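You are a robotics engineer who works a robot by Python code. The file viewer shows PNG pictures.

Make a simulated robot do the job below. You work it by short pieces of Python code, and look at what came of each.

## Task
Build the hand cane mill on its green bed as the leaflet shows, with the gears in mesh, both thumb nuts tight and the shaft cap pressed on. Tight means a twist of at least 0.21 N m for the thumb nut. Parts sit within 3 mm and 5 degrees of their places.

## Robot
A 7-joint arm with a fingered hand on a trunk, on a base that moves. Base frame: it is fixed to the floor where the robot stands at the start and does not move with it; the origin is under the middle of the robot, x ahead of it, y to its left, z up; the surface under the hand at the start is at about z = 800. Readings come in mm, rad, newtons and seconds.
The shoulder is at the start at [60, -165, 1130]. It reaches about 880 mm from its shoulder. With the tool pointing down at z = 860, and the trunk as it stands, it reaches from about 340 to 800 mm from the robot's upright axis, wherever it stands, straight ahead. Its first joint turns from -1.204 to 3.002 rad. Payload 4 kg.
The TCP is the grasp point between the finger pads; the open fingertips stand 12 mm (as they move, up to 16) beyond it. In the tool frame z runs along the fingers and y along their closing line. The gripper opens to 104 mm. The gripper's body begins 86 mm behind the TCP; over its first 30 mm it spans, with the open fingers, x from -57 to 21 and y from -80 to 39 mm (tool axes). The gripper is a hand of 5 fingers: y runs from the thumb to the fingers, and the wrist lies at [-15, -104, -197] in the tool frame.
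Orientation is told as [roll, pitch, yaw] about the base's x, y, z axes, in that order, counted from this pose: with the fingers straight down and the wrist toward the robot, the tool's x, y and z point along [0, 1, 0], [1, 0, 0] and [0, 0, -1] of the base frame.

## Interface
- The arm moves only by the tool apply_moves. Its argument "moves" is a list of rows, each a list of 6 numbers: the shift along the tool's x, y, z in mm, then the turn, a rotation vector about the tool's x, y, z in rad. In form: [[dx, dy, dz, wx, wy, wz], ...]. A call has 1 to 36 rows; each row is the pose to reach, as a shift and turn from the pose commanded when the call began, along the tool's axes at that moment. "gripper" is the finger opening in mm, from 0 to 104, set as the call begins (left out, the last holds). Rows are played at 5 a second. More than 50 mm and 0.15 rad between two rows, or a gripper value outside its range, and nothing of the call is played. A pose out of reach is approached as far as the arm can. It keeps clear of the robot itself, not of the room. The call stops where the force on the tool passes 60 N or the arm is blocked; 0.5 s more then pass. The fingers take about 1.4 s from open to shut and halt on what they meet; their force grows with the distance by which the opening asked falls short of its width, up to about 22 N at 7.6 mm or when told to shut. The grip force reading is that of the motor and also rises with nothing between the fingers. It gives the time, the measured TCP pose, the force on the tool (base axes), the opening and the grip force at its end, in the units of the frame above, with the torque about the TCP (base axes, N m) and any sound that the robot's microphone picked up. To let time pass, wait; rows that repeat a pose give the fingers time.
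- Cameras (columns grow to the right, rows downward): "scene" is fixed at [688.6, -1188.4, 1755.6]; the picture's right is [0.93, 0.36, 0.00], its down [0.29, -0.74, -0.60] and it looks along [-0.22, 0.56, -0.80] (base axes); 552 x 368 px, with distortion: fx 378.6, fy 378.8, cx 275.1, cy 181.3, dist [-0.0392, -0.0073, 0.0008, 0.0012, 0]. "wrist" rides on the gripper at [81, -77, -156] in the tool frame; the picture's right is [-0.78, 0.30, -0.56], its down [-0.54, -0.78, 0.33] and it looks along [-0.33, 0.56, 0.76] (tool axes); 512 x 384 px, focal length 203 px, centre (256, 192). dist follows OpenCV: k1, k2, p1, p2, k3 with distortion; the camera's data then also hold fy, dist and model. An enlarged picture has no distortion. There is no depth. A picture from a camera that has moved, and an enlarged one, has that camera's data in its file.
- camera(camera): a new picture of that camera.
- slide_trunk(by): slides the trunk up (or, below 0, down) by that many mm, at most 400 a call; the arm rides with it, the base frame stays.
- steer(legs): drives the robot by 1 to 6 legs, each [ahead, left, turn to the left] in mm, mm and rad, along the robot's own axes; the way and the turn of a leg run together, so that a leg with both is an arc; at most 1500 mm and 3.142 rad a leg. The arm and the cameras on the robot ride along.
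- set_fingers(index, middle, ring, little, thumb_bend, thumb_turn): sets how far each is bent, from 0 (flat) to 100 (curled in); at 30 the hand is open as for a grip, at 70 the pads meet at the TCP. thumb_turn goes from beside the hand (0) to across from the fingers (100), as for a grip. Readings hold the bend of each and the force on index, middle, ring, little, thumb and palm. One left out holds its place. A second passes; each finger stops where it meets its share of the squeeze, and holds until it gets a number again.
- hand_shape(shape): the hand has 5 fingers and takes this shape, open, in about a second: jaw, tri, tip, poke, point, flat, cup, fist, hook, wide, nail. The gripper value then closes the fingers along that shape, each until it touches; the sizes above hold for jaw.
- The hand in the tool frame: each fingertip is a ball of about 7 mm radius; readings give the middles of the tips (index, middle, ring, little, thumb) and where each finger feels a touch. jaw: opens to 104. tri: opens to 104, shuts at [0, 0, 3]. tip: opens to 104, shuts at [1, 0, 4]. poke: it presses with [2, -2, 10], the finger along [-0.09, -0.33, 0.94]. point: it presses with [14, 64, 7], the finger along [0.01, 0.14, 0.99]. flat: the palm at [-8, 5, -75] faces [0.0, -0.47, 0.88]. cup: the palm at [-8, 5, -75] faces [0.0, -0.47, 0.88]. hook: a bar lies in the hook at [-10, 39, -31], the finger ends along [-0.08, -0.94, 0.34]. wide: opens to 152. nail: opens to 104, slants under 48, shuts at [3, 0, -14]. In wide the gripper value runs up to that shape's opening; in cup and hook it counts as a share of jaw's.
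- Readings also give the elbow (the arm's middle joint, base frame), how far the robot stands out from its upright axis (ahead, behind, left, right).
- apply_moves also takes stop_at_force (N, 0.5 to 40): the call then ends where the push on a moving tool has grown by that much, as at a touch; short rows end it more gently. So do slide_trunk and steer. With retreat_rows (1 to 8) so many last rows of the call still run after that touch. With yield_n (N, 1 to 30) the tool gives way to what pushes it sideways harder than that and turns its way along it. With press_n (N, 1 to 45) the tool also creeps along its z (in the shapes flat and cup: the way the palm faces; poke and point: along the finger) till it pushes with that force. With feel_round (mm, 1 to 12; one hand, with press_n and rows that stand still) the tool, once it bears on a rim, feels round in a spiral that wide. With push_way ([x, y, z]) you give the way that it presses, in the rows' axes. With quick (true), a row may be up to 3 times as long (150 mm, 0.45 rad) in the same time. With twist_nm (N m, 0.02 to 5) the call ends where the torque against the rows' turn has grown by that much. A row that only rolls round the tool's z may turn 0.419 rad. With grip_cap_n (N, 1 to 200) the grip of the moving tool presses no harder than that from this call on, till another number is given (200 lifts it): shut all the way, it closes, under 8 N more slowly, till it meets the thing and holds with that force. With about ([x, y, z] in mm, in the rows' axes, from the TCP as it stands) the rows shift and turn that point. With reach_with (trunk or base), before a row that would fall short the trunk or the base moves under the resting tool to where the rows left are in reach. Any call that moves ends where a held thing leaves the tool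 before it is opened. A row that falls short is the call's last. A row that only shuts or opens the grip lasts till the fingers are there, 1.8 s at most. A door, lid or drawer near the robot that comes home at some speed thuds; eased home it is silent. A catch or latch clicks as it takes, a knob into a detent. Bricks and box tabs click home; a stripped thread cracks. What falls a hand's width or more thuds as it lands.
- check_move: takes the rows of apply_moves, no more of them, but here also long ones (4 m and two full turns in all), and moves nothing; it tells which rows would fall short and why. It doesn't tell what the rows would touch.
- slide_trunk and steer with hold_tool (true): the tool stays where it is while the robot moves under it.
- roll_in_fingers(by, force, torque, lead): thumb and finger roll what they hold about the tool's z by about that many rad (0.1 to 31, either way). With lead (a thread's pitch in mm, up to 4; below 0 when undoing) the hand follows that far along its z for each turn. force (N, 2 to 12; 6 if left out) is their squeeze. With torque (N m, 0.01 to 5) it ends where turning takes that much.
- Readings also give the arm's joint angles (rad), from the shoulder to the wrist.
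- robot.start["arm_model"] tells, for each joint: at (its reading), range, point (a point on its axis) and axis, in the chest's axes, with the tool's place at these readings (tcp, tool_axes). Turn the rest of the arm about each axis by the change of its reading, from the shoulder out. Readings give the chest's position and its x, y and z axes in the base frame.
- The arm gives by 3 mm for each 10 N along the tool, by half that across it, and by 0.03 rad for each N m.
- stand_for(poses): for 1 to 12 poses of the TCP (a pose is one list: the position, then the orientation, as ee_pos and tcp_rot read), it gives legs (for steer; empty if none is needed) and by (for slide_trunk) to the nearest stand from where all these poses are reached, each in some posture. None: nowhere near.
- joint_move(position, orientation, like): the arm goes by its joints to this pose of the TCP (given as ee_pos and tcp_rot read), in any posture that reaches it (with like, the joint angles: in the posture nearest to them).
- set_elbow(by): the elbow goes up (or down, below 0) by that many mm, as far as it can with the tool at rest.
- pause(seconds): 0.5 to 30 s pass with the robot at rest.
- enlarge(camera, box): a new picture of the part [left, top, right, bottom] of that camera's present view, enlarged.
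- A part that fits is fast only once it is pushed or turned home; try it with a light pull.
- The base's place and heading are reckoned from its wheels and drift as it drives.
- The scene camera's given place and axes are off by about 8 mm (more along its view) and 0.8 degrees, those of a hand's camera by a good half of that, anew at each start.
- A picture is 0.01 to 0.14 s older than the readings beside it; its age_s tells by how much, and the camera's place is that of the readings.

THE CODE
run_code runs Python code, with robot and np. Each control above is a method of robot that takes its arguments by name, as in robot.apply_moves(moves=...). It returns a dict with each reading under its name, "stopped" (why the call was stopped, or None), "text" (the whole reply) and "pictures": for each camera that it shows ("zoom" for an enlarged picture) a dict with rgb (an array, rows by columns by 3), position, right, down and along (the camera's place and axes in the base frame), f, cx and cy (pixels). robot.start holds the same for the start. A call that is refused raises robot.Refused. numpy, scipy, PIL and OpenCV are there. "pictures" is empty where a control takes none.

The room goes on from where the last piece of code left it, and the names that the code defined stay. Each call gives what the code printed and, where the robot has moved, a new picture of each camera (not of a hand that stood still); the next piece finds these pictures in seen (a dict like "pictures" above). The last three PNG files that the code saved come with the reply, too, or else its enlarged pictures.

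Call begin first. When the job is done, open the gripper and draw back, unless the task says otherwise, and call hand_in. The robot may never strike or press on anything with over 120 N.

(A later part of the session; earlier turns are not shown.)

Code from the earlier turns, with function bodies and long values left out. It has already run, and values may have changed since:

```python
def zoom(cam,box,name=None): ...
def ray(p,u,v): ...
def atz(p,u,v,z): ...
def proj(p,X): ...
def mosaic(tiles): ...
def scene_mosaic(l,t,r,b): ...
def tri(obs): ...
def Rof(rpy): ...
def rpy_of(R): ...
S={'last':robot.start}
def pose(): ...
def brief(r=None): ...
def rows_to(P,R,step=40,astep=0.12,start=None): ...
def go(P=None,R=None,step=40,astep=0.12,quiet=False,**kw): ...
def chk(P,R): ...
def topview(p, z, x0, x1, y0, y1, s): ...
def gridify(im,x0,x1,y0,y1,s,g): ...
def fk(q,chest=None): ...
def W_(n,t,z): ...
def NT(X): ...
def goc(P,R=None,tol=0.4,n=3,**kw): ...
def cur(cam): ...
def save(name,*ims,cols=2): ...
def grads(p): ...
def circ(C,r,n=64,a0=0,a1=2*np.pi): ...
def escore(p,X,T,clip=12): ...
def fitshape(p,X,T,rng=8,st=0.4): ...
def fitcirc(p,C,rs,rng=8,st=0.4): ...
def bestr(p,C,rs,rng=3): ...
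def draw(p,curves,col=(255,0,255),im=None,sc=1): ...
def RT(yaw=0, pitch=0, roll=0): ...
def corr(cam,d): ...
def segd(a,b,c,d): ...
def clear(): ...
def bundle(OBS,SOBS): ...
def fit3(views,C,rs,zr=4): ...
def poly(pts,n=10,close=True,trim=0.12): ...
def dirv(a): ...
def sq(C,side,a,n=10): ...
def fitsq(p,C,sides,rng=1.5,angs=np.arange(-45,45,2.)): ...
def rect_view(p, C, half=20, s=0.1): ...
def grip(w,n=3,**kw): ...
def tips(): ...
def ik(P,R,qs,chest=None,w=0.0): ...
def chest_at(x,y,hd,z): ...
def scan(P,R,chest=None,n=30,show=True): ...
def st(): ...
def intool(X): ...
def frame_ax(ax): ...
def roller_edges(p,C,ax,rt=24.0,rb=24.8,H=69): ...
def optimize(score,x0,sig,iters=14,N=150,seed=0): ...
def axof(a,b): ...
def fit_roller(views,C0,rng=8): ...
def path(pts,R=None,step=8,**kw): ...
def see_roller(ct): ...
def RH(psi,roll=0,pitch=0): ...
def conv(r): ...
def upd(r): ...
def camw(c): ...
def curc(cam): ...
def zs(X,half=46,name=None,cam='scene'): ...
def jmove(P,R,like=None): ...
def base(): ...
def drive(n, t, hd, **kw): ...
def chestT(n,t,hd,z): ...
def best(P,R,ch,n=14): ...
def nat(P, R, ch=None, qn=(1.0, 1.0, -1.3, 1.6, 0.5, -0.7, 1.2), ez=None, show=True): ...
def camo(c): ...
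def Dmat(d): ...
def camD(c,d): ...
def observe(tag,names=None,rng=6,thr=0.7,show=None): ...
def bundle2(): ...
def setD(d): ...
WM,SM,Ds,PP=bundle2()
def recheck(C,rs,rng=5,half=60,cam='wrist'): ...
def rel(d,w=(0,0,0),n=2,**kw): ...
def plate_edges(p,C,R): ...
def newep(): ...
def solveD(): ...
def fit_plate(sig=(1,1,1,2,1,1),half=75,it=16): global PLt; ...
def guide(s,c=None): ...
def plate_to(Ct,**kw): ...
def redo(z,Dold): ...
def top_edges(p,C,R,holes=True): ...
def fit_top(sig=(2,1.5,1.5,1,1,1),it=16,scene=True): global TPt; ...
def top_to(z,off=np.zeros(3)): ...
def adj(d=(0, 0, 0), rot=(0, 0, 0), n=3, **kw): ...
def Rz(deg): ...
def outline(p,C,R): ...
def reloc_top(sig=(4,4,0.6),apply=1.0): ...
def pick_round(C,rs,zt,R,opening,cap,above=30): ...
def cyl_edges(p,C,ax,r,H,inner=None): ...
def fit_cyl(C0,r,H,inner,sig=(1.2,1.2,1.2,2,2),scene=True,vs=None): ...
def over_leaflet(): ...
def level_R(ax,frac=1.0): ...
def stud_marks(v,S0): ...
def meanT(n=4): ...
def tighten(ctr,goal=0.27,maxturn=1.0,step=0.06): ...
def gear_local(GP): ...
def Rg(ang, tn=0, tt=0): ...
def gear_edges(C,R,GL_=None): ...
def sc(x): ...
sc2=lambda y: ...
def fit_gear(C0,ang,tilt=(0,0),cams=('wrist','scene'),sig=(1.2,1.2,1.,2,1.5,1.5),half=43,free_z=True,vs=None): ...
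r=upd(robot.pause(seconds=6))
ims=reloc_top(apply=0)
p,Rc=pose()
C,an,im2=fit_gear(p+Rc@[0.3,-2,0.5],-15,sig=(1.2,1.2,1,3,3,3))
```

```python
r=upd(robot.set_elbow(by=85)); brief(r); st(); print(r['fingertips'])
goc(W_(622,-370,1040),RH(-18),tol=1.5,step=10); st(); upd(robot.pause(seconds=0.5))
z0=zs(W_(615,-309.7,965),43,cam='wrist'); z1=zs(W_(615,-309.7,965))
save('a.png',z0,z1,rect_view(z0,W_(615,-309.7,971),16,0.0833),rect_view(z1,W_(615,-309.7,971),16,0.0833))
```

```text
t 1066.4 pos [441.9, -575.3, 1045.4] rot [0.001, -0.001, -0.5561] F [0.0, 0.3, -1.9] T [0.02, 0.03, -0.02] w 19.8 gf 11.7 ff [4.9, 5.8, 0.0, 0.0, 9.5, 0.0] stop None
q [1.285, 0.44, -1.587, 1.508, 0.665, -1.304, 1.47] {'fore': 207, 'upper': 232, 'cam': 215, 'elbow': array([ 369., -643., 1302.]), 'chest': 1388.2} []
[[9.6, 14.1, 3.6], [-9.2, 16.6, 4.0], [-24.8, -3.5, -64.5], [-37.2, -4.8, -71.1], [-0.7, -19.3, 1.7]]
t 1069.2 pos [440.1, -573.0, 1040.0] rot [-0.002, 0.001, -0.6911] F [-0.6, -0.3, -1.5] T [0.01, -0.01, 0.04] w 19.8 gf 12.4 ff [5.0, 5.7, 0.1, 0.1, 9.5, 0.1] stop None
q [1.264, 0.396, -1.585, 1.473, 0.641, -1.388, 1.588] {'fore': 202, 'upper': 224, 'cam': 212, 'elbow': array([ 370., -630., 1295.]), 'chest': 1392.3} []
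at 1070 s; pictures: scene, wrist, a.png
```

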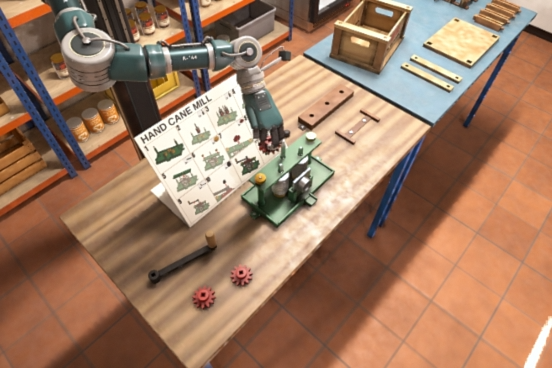

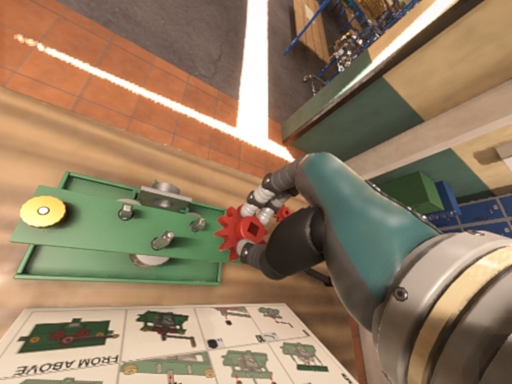

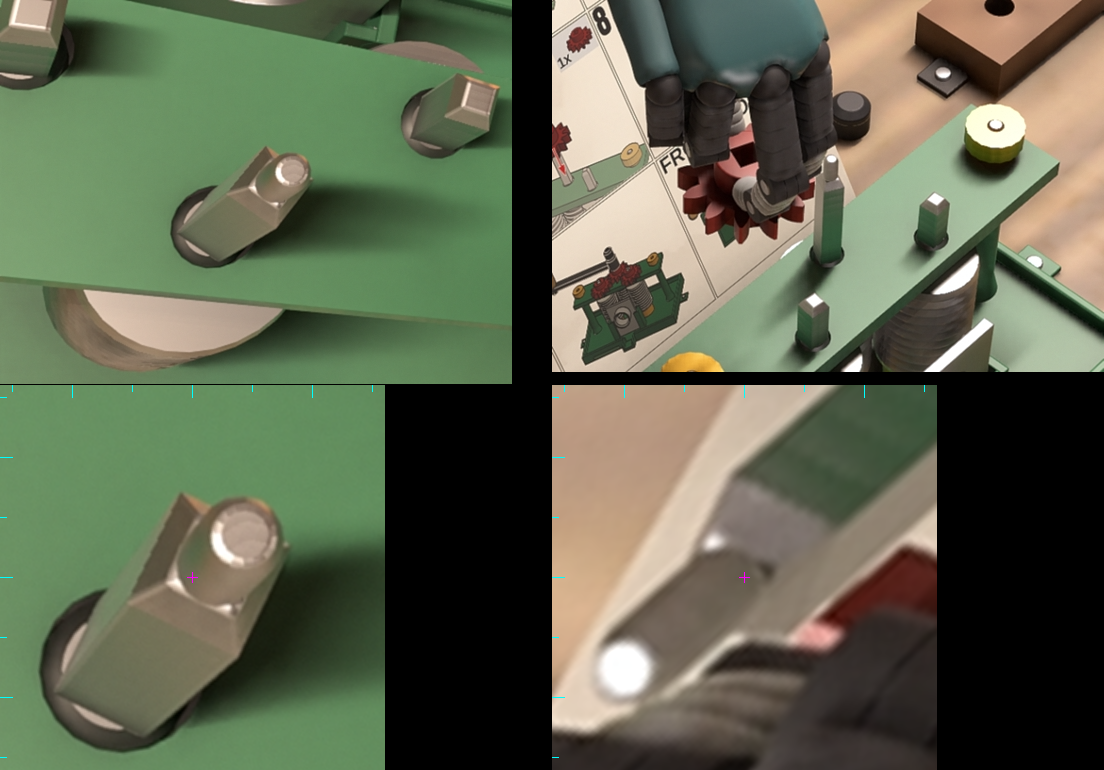

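```python
print(NT(atz(z0,290,172,985.5)),NT(atz(z1,279,158.5,985.5)))
c,s=fitcirc(z0,W_(615,-309.7,985.5),[2.6],3); print(NT(c),s)
p,Rc=pose(); C,an,im2=fit_gear(p+Rc@[0.3,-1,0],-21,sig=(1.2,1.2,1,3,3,3)); C,an,im3=fit_gear(C,an[0],cams=('wrist',)); save('a.png',*im2,*im3)
```

```text
[ 615.2 -311.   985.5] [ 616.2 -309.9  985.5]
[ 615.4 -311.2  985.5] 0.7084962932244063
hub [ 621.5 -372.6 1040.4] ang -20.3 tilt n,t [ 1.6 -0.6] scene off [0.6 0.9 0.1] score 0.99 in tool [-2.   0.5  0.1]
hub [ 621.8 -373.3 1039.3] ang -20.2 tilt n,t [ 1.6 -0.5] scene off [-0. -0. -0.] score 0.57 in tool [-2.6  1.   1.2]
at 1070 s; pictures: a.png
```

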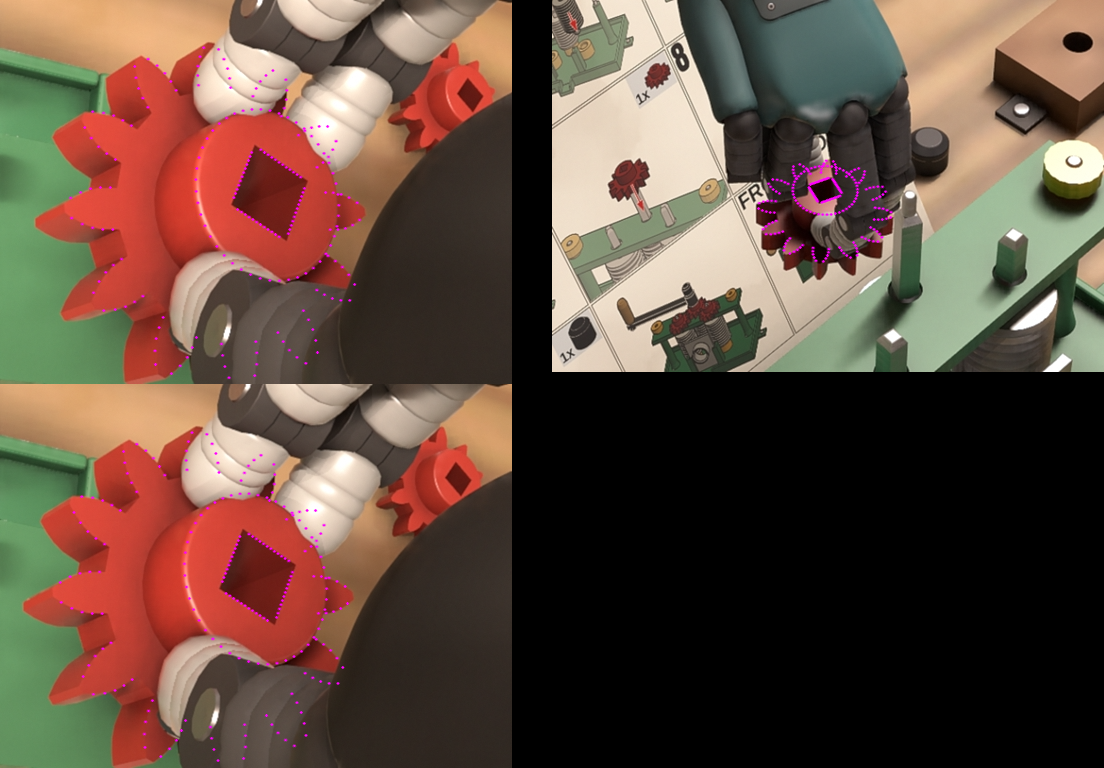

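```python
def gear_to(C,an,Ct,angt,step=10,lev=1.0,**kw):
    # move the hand so that the held gear (pose C,an) gets to Ct, angle angt, level
    p,Rc=pose(); Rgc=Rg(*an); Rgt=Rg(angt,an[1]*(1-lev),an[2]*(1-lev)); D=Rgt@Rgc.T
    return goc(Ct+D@(p-C),D@Rc,step=step,**kw)
PIN=W_(615.4,-310.7,985.5)
gear_to(W_(621.5,-372.6,1040.2),(-20.3,1.6,-0.6),PIN+[0,0,45],-25.5,tol=1.0); st()
upd(robot.pause(seconds=0.5))
C,an,im2=fit_gear(PIN+[0,0,45],-25.5)
gear_to(C,an,PIN+[0,0,28],-25.5,tol=0.7,step=6); upd(robot.pause(seconds=0.5))
C,an,im3=fit_gear(PIN+[0,0,28],-25.5); save('a.png',*im2,*im3)
```

```text
t 1072.8 pos [457.3, -512.5, 1030.9] rot [-0.007, -0.025, -0.7801] F [-0.4, 0.4, -1.7] T [0.06, -0.04, 0.01] w 19.9 gf 11.9 ff [4.6, 6.6, 0.0, 0.0, 10.0, 0.1] stop None
q [1.248, 0.199, -1.595, 1.333, 0.604, -1.489, 1.707] {'fore': 190, 'upper': 210, 'cam': 197, 'elbow': array([ 379., -565., 1282.]), 'chest': 1389.8} []
hub [ 614.2 -308.7 1030.1] ang -25.1 tilt n,t [-0.1  0.9] scene off [0.6 0.8 0.4] score 1.02 in tool [-0.6  0.2  0.2]
t 1075.8 pos [455.8, -515.6, 1012.7] rot [0.013, -0.02, -0.7901] F [-0.1, -0.3, -1.8] T [0.01, 0.01, 0.01] w 19.9 gf 11.8 ff [4.6, 6.6, 0.1, 0.2, 9.9, 0.0] stop None
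hub [ 613.5 -310.3 1012.4] ang -25.7 tilt n,t [0.4 0. ] scene off [-0.3  0.2  0.4] score 0.98 in tool [ 0.3 -0.7  0.2]
at 1076 s; pictures: scene, wrist, a.png
```

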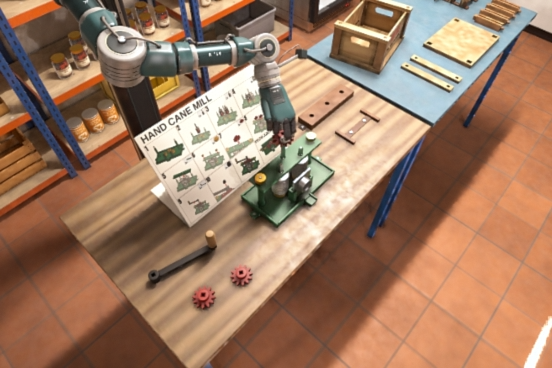

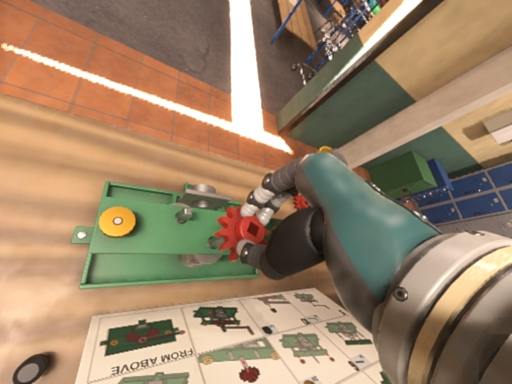

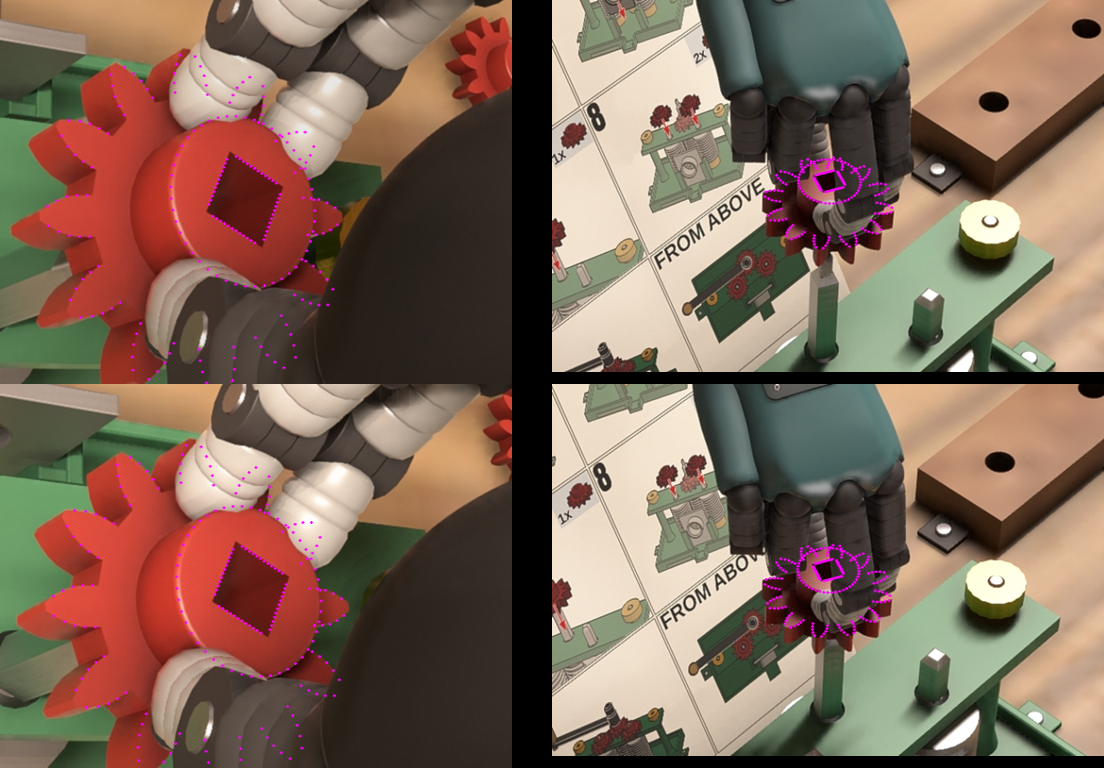

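```python
adj((2.4,0,0)); upd(robot.pause(seconds=0.5))
C,an,im3=fit_gear(PIN+[0,0,27],-25.5); save('a.png',*im3)
```

```text
t 1077.5 pos [458.5, -515.9, 1014.9] rot [0.014, -0.017, -0.7891] F [0.5, -0.6, -1.2] T [0.0, 0.04, -0.02] w 20.1 gf 12.2 ff [5.0, 6.0, 0.0, 0.0, 9.5, 0.1] stop None
hub [ 615.9 -309.4 1013.4] ang -27.1 tilt n,t [-0.   0.5] scene off [-0.3  0.   0.3] score 1.01 in tool [ 0.3 -0.8  1.5]
at 1078 s; pictures: scene, wrist, a.png
```

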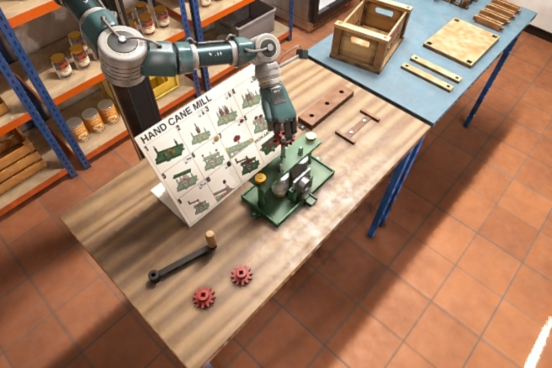

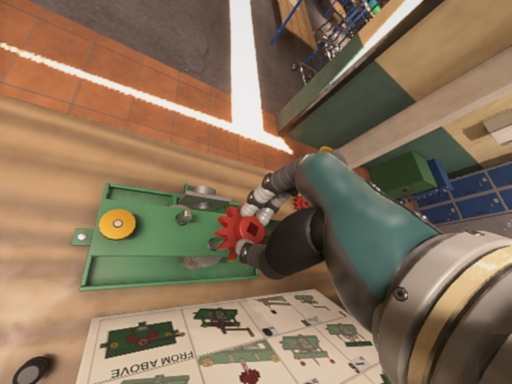

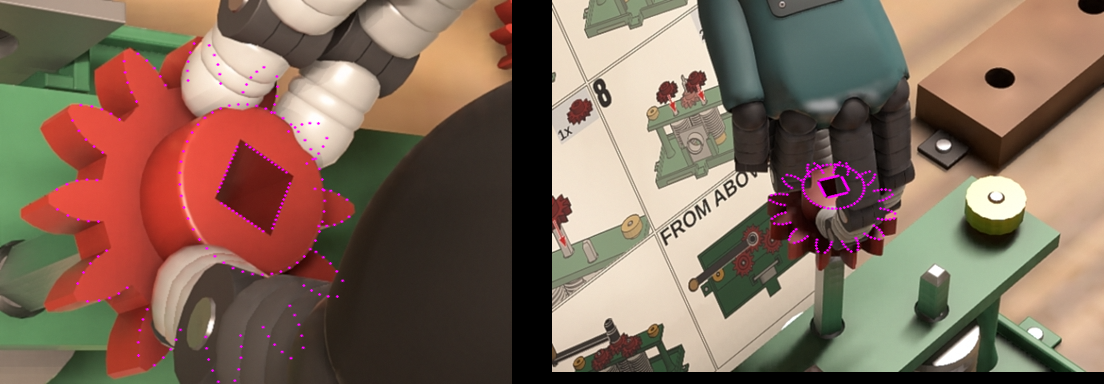

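```python
r=adj((0.2,-0.4,-32),(0,0,1.0),n=16,stop_at_force=3.5); st(); r=upd(robot.pause(seconds=0.5)); brief(r)
p,Rc=pose(); C,an,im3=fit_gear(p+Rc@[0,-0.5,0.5],-25.5); save('a.png',*im3)
```

```text
t 1081.7 pos [458.3, -516.1, 982.1] rot [0.017, -0.02, -0.7761] F [0.3, 1.6, -1.1] T [-0.01, 0.01, 0.0] w 19.9 gf 12.4 ff [4.9, 6.0, 0.0, 0.1, 10.0, 0.1] stop None
q [1.171, 0.192, -1.621, 1.26, 0.545, -1.377, 1.733] {'fore': 154, 'upper': 188, 'cam': 163, 'elbow': array([ 370., -566., 1259.]), 'chest': 1390.3} []
t 1082.2 pos [458.1, -516.3, 982.0] rot [0.016, -0.021, -0.7771] F [1.2, 1.5, -0.8] T [-0.01, 0.01, 0.0] w 19.9 gf 12.2 ff [5.0, 5.9, 0.1, 0.1, 10.0, 0.0] stop None
hub [ 615.5 -310.6  980.4] ang -25.2 tilt n,t [-0.1 -0.8] scene off [ 0.3  0.1 -0.1] score 0.99 in tool [-0.2 -0.9  1.6]
at 1082 s; pictures: scene, wrist, a.png
```

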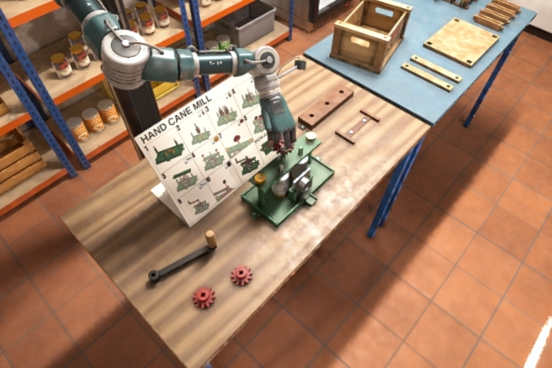

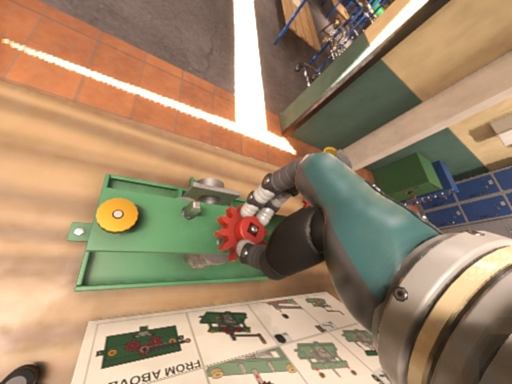

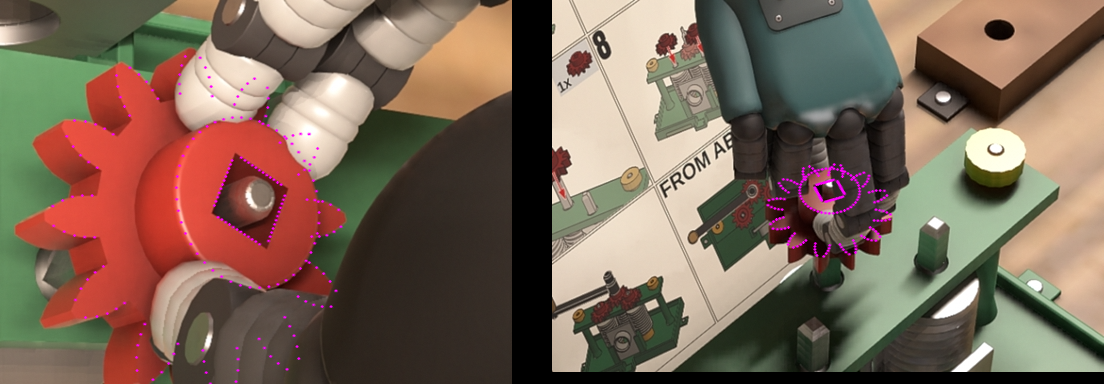

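```python
r=adj((0.1,0.6,-22),n=9,stop_at_force=4); st()
if not r['stopped']:
    r=adj((0,0,-24),n=14,stop_at_force=4); st()
r=upd(robot.pause(seconds=0.5)); brief(r)
p,Rc=pose(); C,an,im3=fit_gear(p+Rc@[0,-0.5,0.5],-25.5); save('a.png',*im3)
```

```text
t 1084.4 pos [457.8, -515.3, 959.3] rot [0.015, -0.021, -0.7771] F [-0.7, 0.0, -2.1] T [-0.03, -0.01, -0.02] w 19.9 gf 11.8 ff [5.0, 5.9, 0.1, 0.0, 9.6, 0.0] stop None
q [1.136, 0.168, -1.63, 1.203, 0.517, -1.339, 1.738] {'fore': 136, 'upper': 176, 'cam': 149, 'elbow': array([ 366., -555., 1247.]), 'chest': 1390.3} []
t 1087.5 pos [459.2, -515.8, 942.2] rot [0.016, -0.019, -0.7771] F [-0.9, 1.0, 0.1] T [-0.03, 0.0, 0.0] w 20.1 gf 12.1 ff [4.7, 6.4, 0.0, 0.0, 10.5, 0.0] stop stopped in row 13: the force on the tool changed by as much as was asked; the commanded pose now lies on the row's line, as far along as the tool got
q [1.121, 0.152, -1.653, 1.155, 0.511, -1.299, 1.749] {'fore': 126, 'upper': 172, 'cam': 142, 'elbow': array([ 363., -554., 1243.]), 'chest': 1391.5} []
t 1088.0 pos [459.2, -515.9, 942.2] rot [0.016, -0.021, -0.7771] F [-1.6, 0.3, 0.3] T [0.03, 0.04, -0.02] w 19.9 gf 12.1 ff [4.8, 6.2, 0.1, 0.1, 10.5, 0.0] stop None
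hub [ 615.7 -309.7  940.9] ang -23.3 tilt n,t [-0.2  0.3] scene off [-0.3  0.3  0.5] score 0.79 in tool [-0.3 -1.5  1.3]
at 1088 s; pictures: scene, wrist, a.png
```

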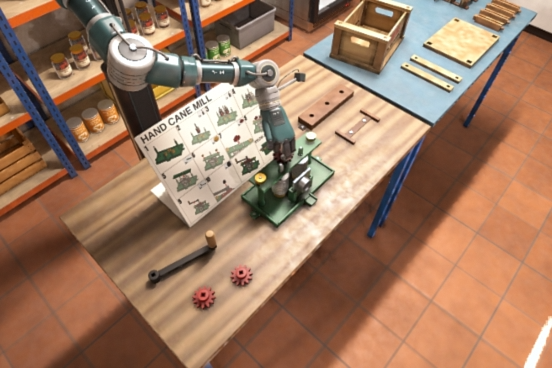

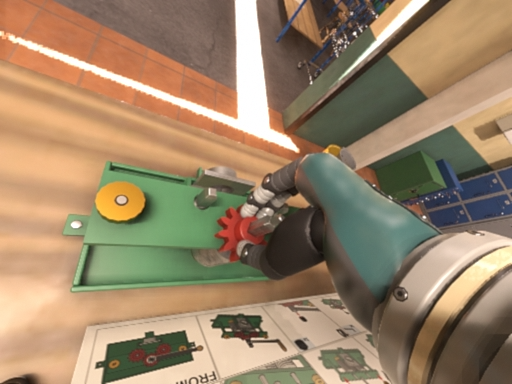

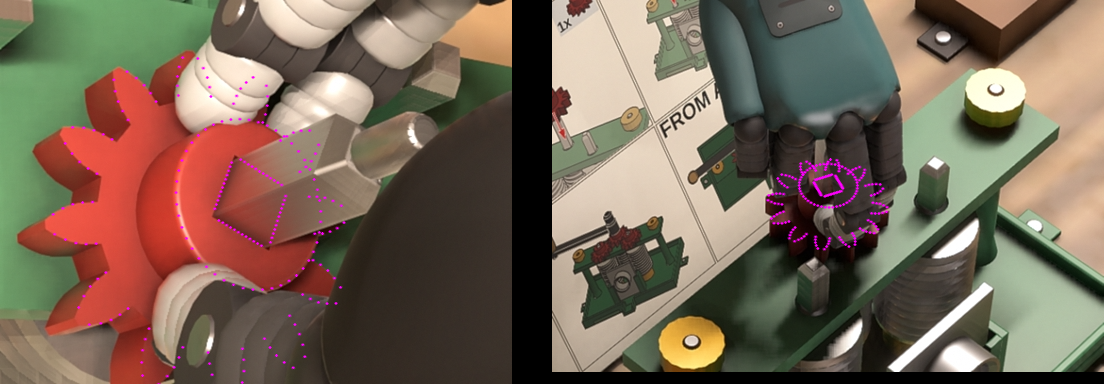

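```python
r=adj((-0.5,0.3,0.4),(0,0,30),n=10,about=[-0.3,-1.3,0],twist_nm=0.2); st()
r=upd(robot.pause(seconds=0.5)); brief(r)
C,an,im3=fit_gear(W_(615.6,-309.9,941),5,sig=(1,1,1,3,1,1)); 
z0=zs(W_(615,-309.7,965),43,cam='wrist')
save('a.png',*im3,z0,rect_view(z0,W_(615.5,-310,964),16,0.0833))
```

```text
t 1090.3 pos [458.9, -514.7, 943.3] rot [0.017, -0.019, -0.2521] F [-0.6, -1.5, -1.0] T [0.0, 0.04, -0.04] w 19.9 gf 12.6 ff [5.0, 7.5, 0.1, 0.0, 10.5, 0.0] stop None
q [1.162, 0.298, -1.721, 1.285, 0.553, -0.935, 1.363] {'fore': 131, 'upper': 186, 'cam': 142, 'elbow': array([ 363., -602., 1257.]), 'chest': 1392.4} []
t 1090.8 pos [459.1, -514.4, 943.2] rot [0.017, -0.019, -0.2541] F [0.1, -0.7, -0.6] T [-0.04, -0.03, -0.09] w 20.8 gf 11.7 ff [4.4, 7.8, 0.0, 0.1, 10.1, 0.0] stop None
hub [ 616.6 -308.6  942.2] ang 2.5 tilt n,t [0.3 0.3] scene off [-0.9 -0.6 -0.1] score 0.82 in tool [-0. -0.  1.]
at 1091 s; pictures: scene, wrist, a.png
```

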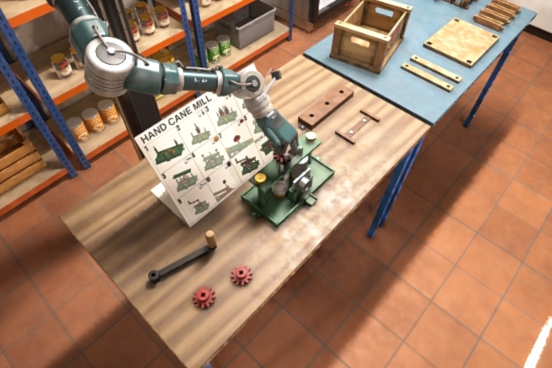

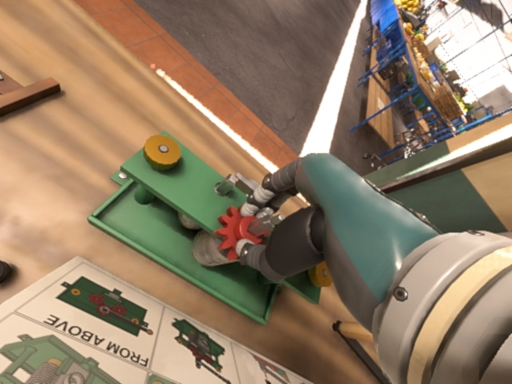

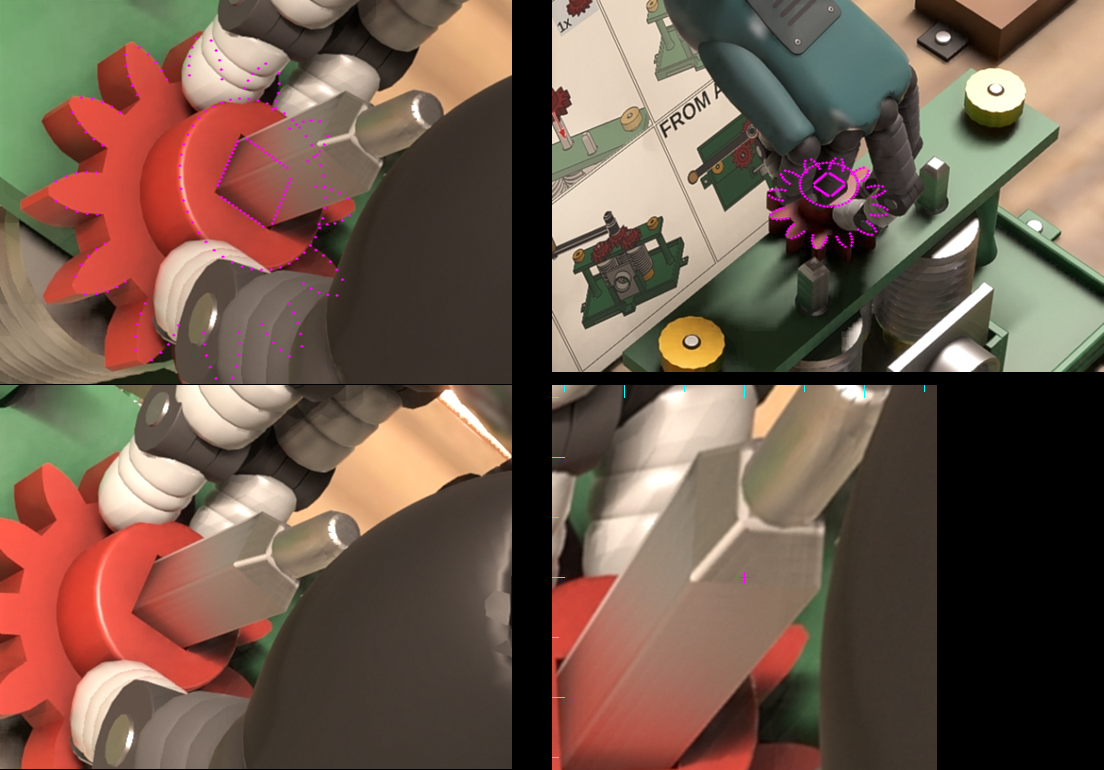

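```python
r=adj((0,-0.3,0),(0,0,4.2),n=3,about=[-0.3,-1.0,0])
r=adj((0,0,0),(0,0,-7),n=3,about=[-0.3,-1.0,0])
r=upd(robot.pause(seconds=0.5)); brief(r)
C,an,im3=fit_gear(W_(615.6,-309.9,941),1,sig=(1,1,1,3,1,1)); 
z0=zs(W_(615,-309.7,965),43,cam='wrist')
save('a.png',*im3,z0,rect_view(z0,W_(615.5,-310,969),16,0.0833))
```

```text
t 1091.8 pos [459.1, -514.8, 943.1] rot [0.019, -0.021, -0.1771] F [-0.7, 0.3, -0.3] T [0.0, -0.05, -0.02] w 20.9 gf 12.5 ff [4.3, 6.4, 0.0, 0.0, 10.5, 0.0] stop None
t 1092.8 pos [458.0, -514.8, 941.9] rot [0.017, -0.024, -0.2961] F [-0.6, 0.5, -0.1] T [-0.02, 0.01, -0.02] w 20.9 gf 11.6 ff [4.5, 6.3, 0.0, 0.1, 10.2, 0.1] stop None
t 1093.3 pos [458.0, -515.2, 941.9] rot [0.015, -0.024, -0.2961] F [-1.2, 0.3, -2.0] T [0.0, 0.01, -0.02] w 21.0 gf 12.0 ff [4.5, 5.6, 0.0, 0.0, 9.9, 0.1] stop None
hub [ 615.  -310.1  941.3] ang 5.6 tilt n,t [-0.6 -0. ] scene off [0.1 0.  0. ] score 0.87 in tool [-0.3 -0.9  0.5]
at 1093 s; pictures: scene, wrist, a.png
```

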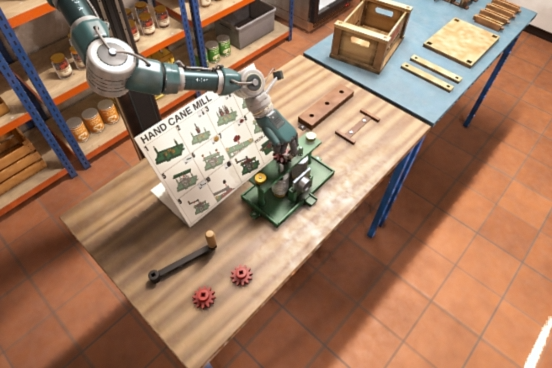

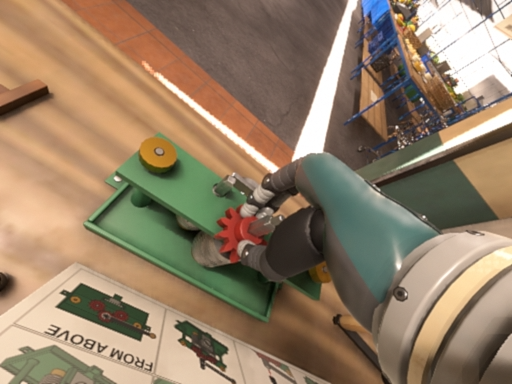

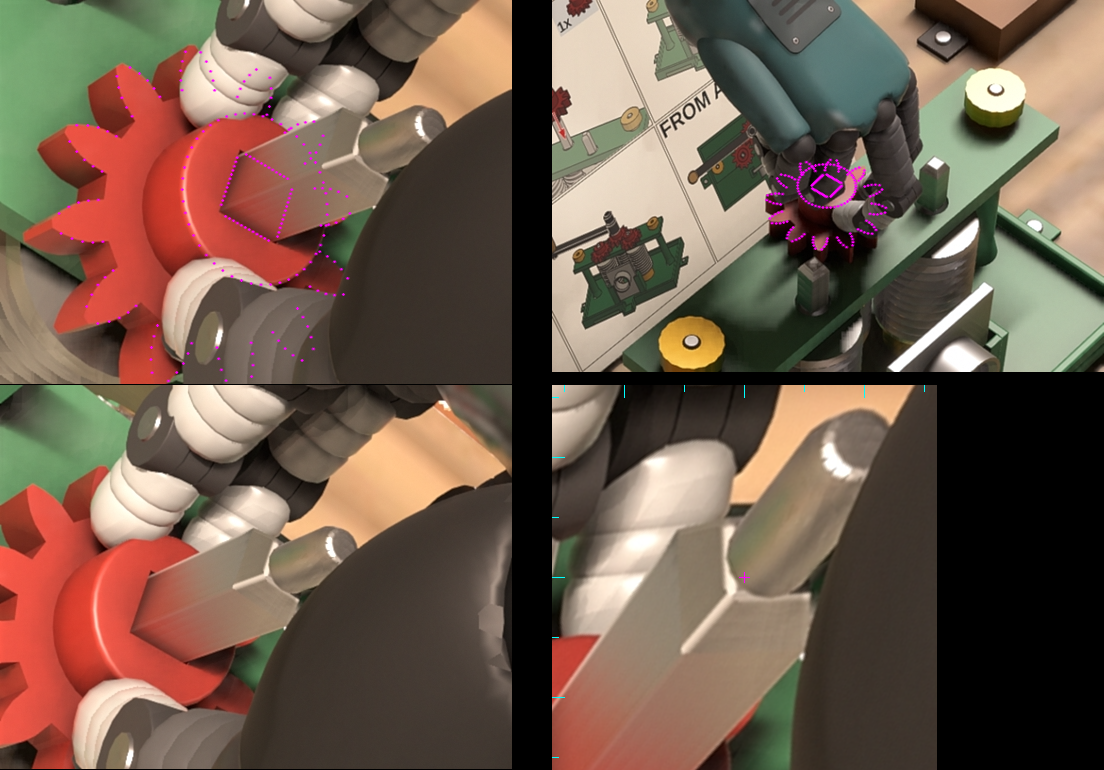

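```python
r=adj((0,0,-0.3),(0,0,-5),n=3,about=[-0.3,-1.0,0]); upd(robot.pause(seconds=0.5))
C,an,im3=fit_gear(W_(615.6,-309.9,941),1,sig=(1,1,1,3,1,1))
r=grip(38,5); print(r['fingertips'])
r=adj((0,0,30),n=6,stop_at_force=4)
if not r['stopped']: r=adj((0,0,45),n=5)
st(); upd(robot.pause(seconds=0.5))
C,an,im4=fit_gear(W_(615.6,-309.9,941),1,sig=(1,1,1,3,1,1))
save('a.png',*im3,*im4)
```

```text
t 1094.3 pos [458.1, -515.1, 942.0] rot [0.019, -0.022, -0.3861] F [-0.7, 0.0, -1.2] T [0.02, 0.03, -0.01] w 20.8 gf 11.6 ff [4.2, 5.0, 0.1, 0.0, 10.3, 0.0] stop None
hub [ 615.6 -309.7  941. ] ang -1.1 tilt n,t [0.2 0. ] scene off [-0.7 -0.2  0.1] score 0.89 in tool [-0.1 -0.3  1. ]
t 1096.8 pos [458.2, -514.6, 941.6] rot [0.02, -0.023, -0.3831] F [0.2, -0.2, 0.2] T [-0.04, 0.01, 0.0] w 38.3 gf 0.0 ff [0.0, 0.1, 0.0, 0.0, 0.1, 0.1] stop None
[[9.4, 25.7, 3.5], [-9.2, 27.3, 4.3], [-24.7, -7.1, -55.8], [-35.0, -8.3, -61.4], [0.1, -27.4, 3.5]]
t 1098.4 pos [460.1, -515.6, 972.5] rot [0.021, -0.023, -0.3831] F [0.1, -0.1, 0.7] T [-0.02, 0.0, 0.04] w 38.3 gf 0.1 ff [0.0, 0.0, 0.1, 0.0, 0.0, 0.0] stop None
t 1099.8 pos [458.4, -514.4, 1019.2] rot [0.02, -0.023, -0.3831] F [0.5, -0.1, 0.2] T [0.0, 0.02, 0.0] w 38.3 gf 0.0 ff [0.1, 0.0, 0.0, 0.1, 0.0, 0.1] stop None
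q [1.255, 0.328, -1.653, 1.426, 0.616, -1.161, 1.435] {'fore': 184, 'upper': 219, 'cam': 182, 'elbow': array([ 374., -609., 1291.]), 'chest': 1392.9} []
hub [ 616.5 -309.8  942.8] ang -1.3 tilt n,t [0.2 0.2] scene off [-0.4 -0.1  0.1] score 1.28 in tool [-2.3 -1.3 76.2]
at 1100 s; pictures: scene, wrist, a.png
```

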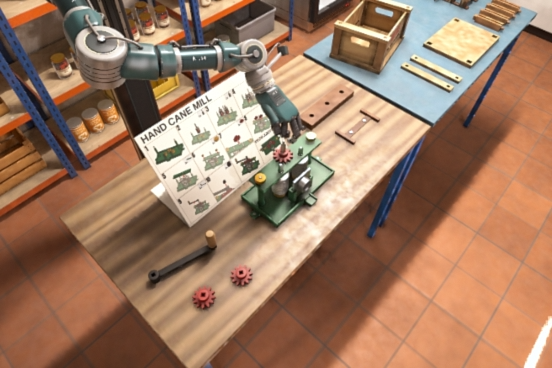

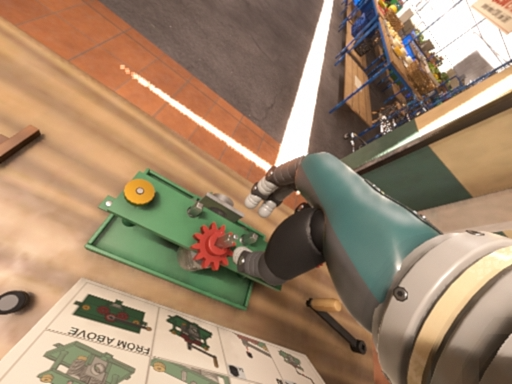

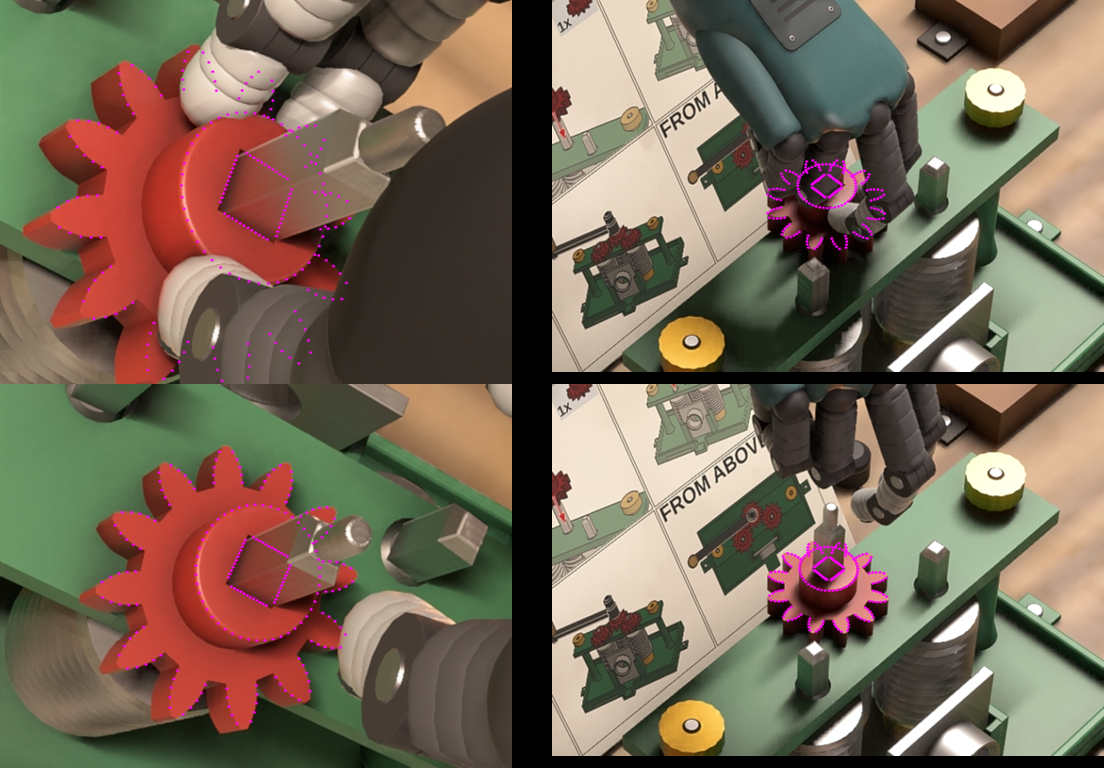

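```python
tg=[('gB',W_(727,-719,823),-28),('gC',W_(752.3,-612,823),-32),('ck',W_(600,-750,823),-14),('L',W_(645.8,-351.7,941),15),('R',W_(644.4,-266.7,941),10),('Rhi',W_(644.4,-266.7,1050),10)]
for nm,ch in [('now',None),('s2',chestT(70,-430,15,1380)),('s3',chestT(60,-375,3,1390))]:
    print(nm)
    for n_,P,psi in tg:
        print(n_,end=''); nat(P,RH(psi),ch)
print(S['last']['stands out'])
```

```text
now
gB   err 20.1 m 0.09 clr 73 [ 0.94  0.32 -1.58  0.12  0.95 -0.25  1.01] [ 331. -608. 1198.]
gC   err 24.3 m 0.09 clr 75 [ 0.95  0.17 -1.35  0.12  0.47 -0.36  1.32] [ 339. -557. 1198.]
ck   err 0.0 m 0.90 clr 138 [ 0.88  0.84 -1.65  0.93  0.67 -0.34  1.19] [ 261. -763. 1238.]
L   err 0.0 m 0.61 clr 161 [ 1.31  0.34 -1.95  1.19  0.79 -0.66  1.21] [ 379. -612. 1300.]
R   err 0.0 m 0.51 clr 158 [ 1.28  0.11 -1.94  1.02  0.8  -0.77  1.32] [ 385. -533. 1289.]
Rhi   err 0.0 m 0.62 clr 194 [ 1.19  0.22 -1.41  1.26  0.65 -1.15  1.04] [ 376. -572. 1271.]
s2
gB   err 0.0 m 0.91 clr 179 [ 0.89  0.89 -1.65  1.03  0.56 -0.64  1.66] [ 406. -767. 1237.]
gC   err 0.0 m 0.65 clr 170 [ 1.07  0.64 -1.92  0.95  0.69 -0.77  1.85] [ 455. -689. 1240.]
ck   err 0.0 m 1.04 clr 164 [ 0.47  1.21 -1.33  1.48  0.15 -0.57  1.76] [ 314. -853. 1259.]
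L   err 0.0 m 0.82 clr 174 [ 1.17  0.62 -1.75  1.62  0.5  -0.99  1.44] [ 470. -677. 1265.]
R   err 0.0 m 0.77 clr 171 [ 1.16  0.37 -1.72  1.44  0.53 -1.11  1.53] [ 482. -594. 1250.]
Rhi   err 0.0 m 0.68 clr 233 [ 1.25  0.44 -1.54  1.63  0.64 -1.33  1.4 ] [ 492. -614. 1283.]
s3
gB   err 0.0 m 0.58 clr 142 [ 1.05  0.56 -1.99  0.62  0.95 -0.41  1.38] [ 390. -684. 1236.]
gC   err 0.0 m 0.49 clr 140 [ 1.09  0.33 -2.08  0.55  0.98 -0.57  1.57] [ 417. -612. 1230.]
ck   err 0.0 m 0.96 clr 151 [ 0.78  1.01 -1.6   1.24  0.33 -0.42  1.5 ] [ 281. -802. 1251.]
L   err 0.0 m 0.67 clr 170 [ 1.26  0.46 -1.89  1.5   0.57 -0.83  1.37] [ 430. -650. 1288.]
R   err 0.0 m 0.62 clr 168 [ 1.24  0.22 -1.87  1.35  0.59 -0.96  1.48] [ 446. -572. 1275.]
Rhi   err 0.0 m 0.71 clr 206 [ 1.19  0.31 -1.49  1.56  0.61 -1.26  1.23] [ 439. -601. 1270.]
[694.0, 240.0, 240.0, 325.0]
at 1100 s; pictures: none, as the robot has not moved
```

```python
path([W_(615,-320,1080),W_(580,-450,1150)],RH(-5),step=30); st()
drive(70,-430,15); newep(); st()
goc(W_(630,-390,1055),RH(5),tol=1.5,step=25); st(); upd(robot.pause(seconds=0.5))
ims=reloc_top(); upd(robot.pause(seconds=0.5)); ims2=reloc_top(sig=(1.5,1.5,0.3),apply=0.5); save('a.png',*ims,*ims2)
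```

```text
t 1103.0 pos [372.7, -631.6, 1150.5] rot [0.0, 0.0, -0.4631] F [-0.2, 0.2, -0.8] T [-0.01, 0.01, 0.0] w 38.3 gf 0.1 ff [0.0, 0.1, 0.1, 0.0, 0.0, 0.0] stop None
q [1.47, 0.752, -1.564, 1.873, 0.85, -1.36, 1.349] {'fore': 283, 'upper': 320, 'cam': 266, 'elbow': array([ 330., -736., 1363.]), 'chest': 1388.1} []
t 1105.5 pos [474.7, -596.4, 1148.3] rot [-0.003, 0.001, -0.2671] F [0.2, 0.0, 0.2] T [0.02, 0.02, 0.03] w 38.3 gf 0.0 ff [0.0, 0.0, 0.0, 0.1, 0.1, 0.1] stop None
base [  71.1 -427.4    0. ] 14.95546818734731 [648.0, 240.0, 240.0, 450.0]
q [1.47, 0.752, -1.566, 1.873, 0.85, -1.365, 1.349] {'fore': 309, 'upper': 304, 'cam': 301, 'elbow': array([ 480., -714., 1363.]), 'chest': 1389.0} []
t 1108.5 pos [442.6, -593.8, 1054.6] rot [0.001, -0.006, -0.2871] F [0.8, 0.2, -0.1] T [-0.04, -0.01, -0.01] w 38.3 gf 0.1 ff [0.1, 0.1, 0.1, 0.1, 0.0, 0.0] stop None
q [1.3, 0.771, -1.653, 1.927, 0.627, -1.299, 1.513] {'fore': 229, 'upper': 271, 'cam': 212, 'elbow': array([ 466., -721., 1318.]), 'chest': 1386.3} []
seen offset [-0.1 -1.1] deg 0.01 score 0.49
seen offset [-0. -0.] deg -0.00 score 0.51
at 1109 s; pictures: scene, wrist, a.png
```

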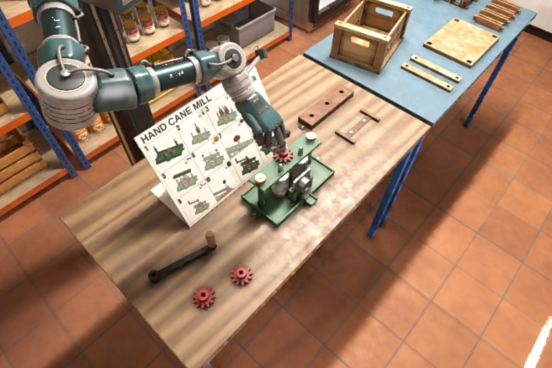

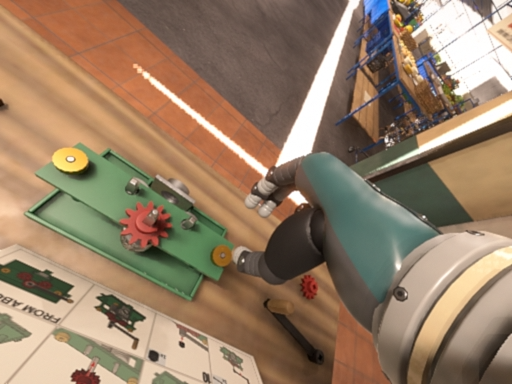

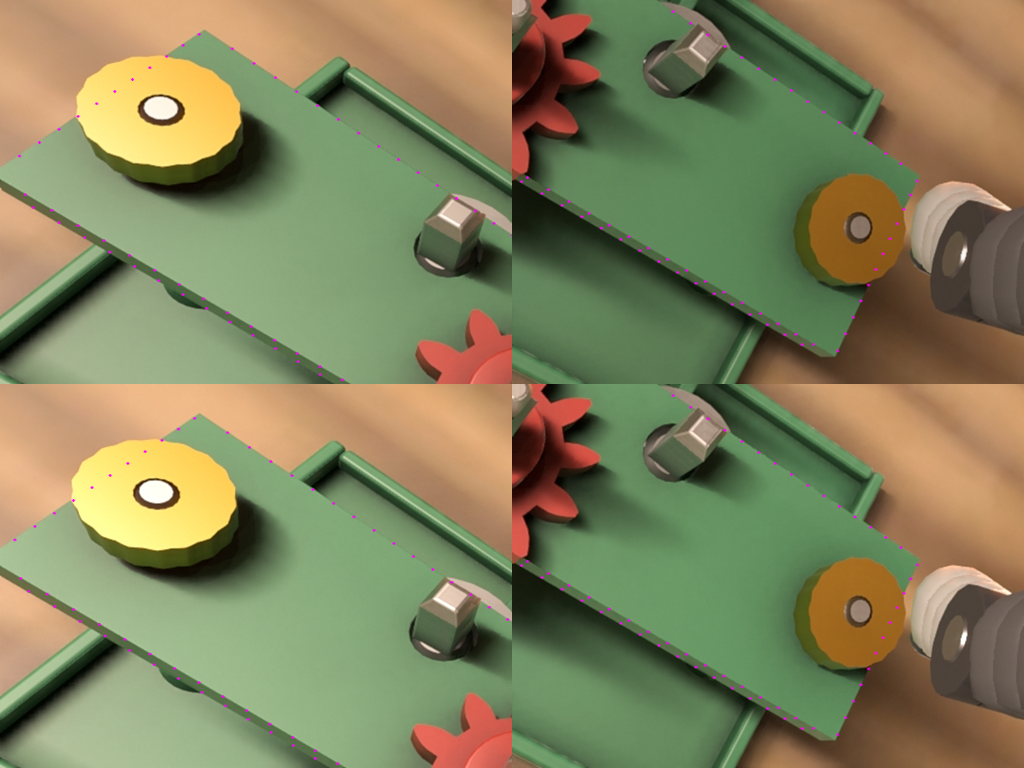

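```python
SH={}
ims=[]
for k,c0 in (('R',W_(644.4,-266.7,945.5)),('L',W_(645.8,-351.7,945.5))):
    zw=zs(c0,43,cam='wrist'); zc=zs(c0)
    for v in (zw,zc):
        s,c,sd,a=fitsq(v,c0,[5,5.5,6],rng=2,angs=np.arange(-20,20,1.)); print(k,NT(c),sd,a,round(s,2))
        ims.append(rect_view(v,c0,14,0.07))
save('a.png',*ims,cols=4)
C,an,im4=fit_gear(W_(615.6,-309.9,941),-1,sig=(1,1,1,2,1,1))
for k,a0 in (('gB',44),('gC',-35)):
    v=zs(PP[k]); y,s=optimize(lambda y: escore(v,*gear_edges(W_(y[0],y[1],823.3),Rg(y[2]))).mean(),[*NT(PP[k])[:2],a0],[1.5,1.5,2]); print(k,y,s); im4.append(draw(v,[gear_edges(W_(y[0],y[1],823.3),Rg(y[2]))[0]]))
save('b.png',*im4)
```

```text
R [ 644.6 -265.5  945.5] 6 5.0 0.84
R [ 644.9 -266.   945.5] 5.5 5.0 0.85
L [ 645.8 -352.1  945.5] 6 -6.0 0.75
L [ 645.9 -351.9  945.5] 6 -6.0 0.9
hub [ 615.9 -309.3  942.3] ang -1.3 tilt n,t [-0.  -0.2] scene off [-0.5 -0.4 -0.1] score 1.32 in tool [ 79.2  -8.2 112.1]
gB [ 726.7 -719.    43.8] 0.8029920441150061
gC [ 752.  -612.4  -36. ] 0.8084215979648328
at 1109 s; pictures: a.png, b.png
```

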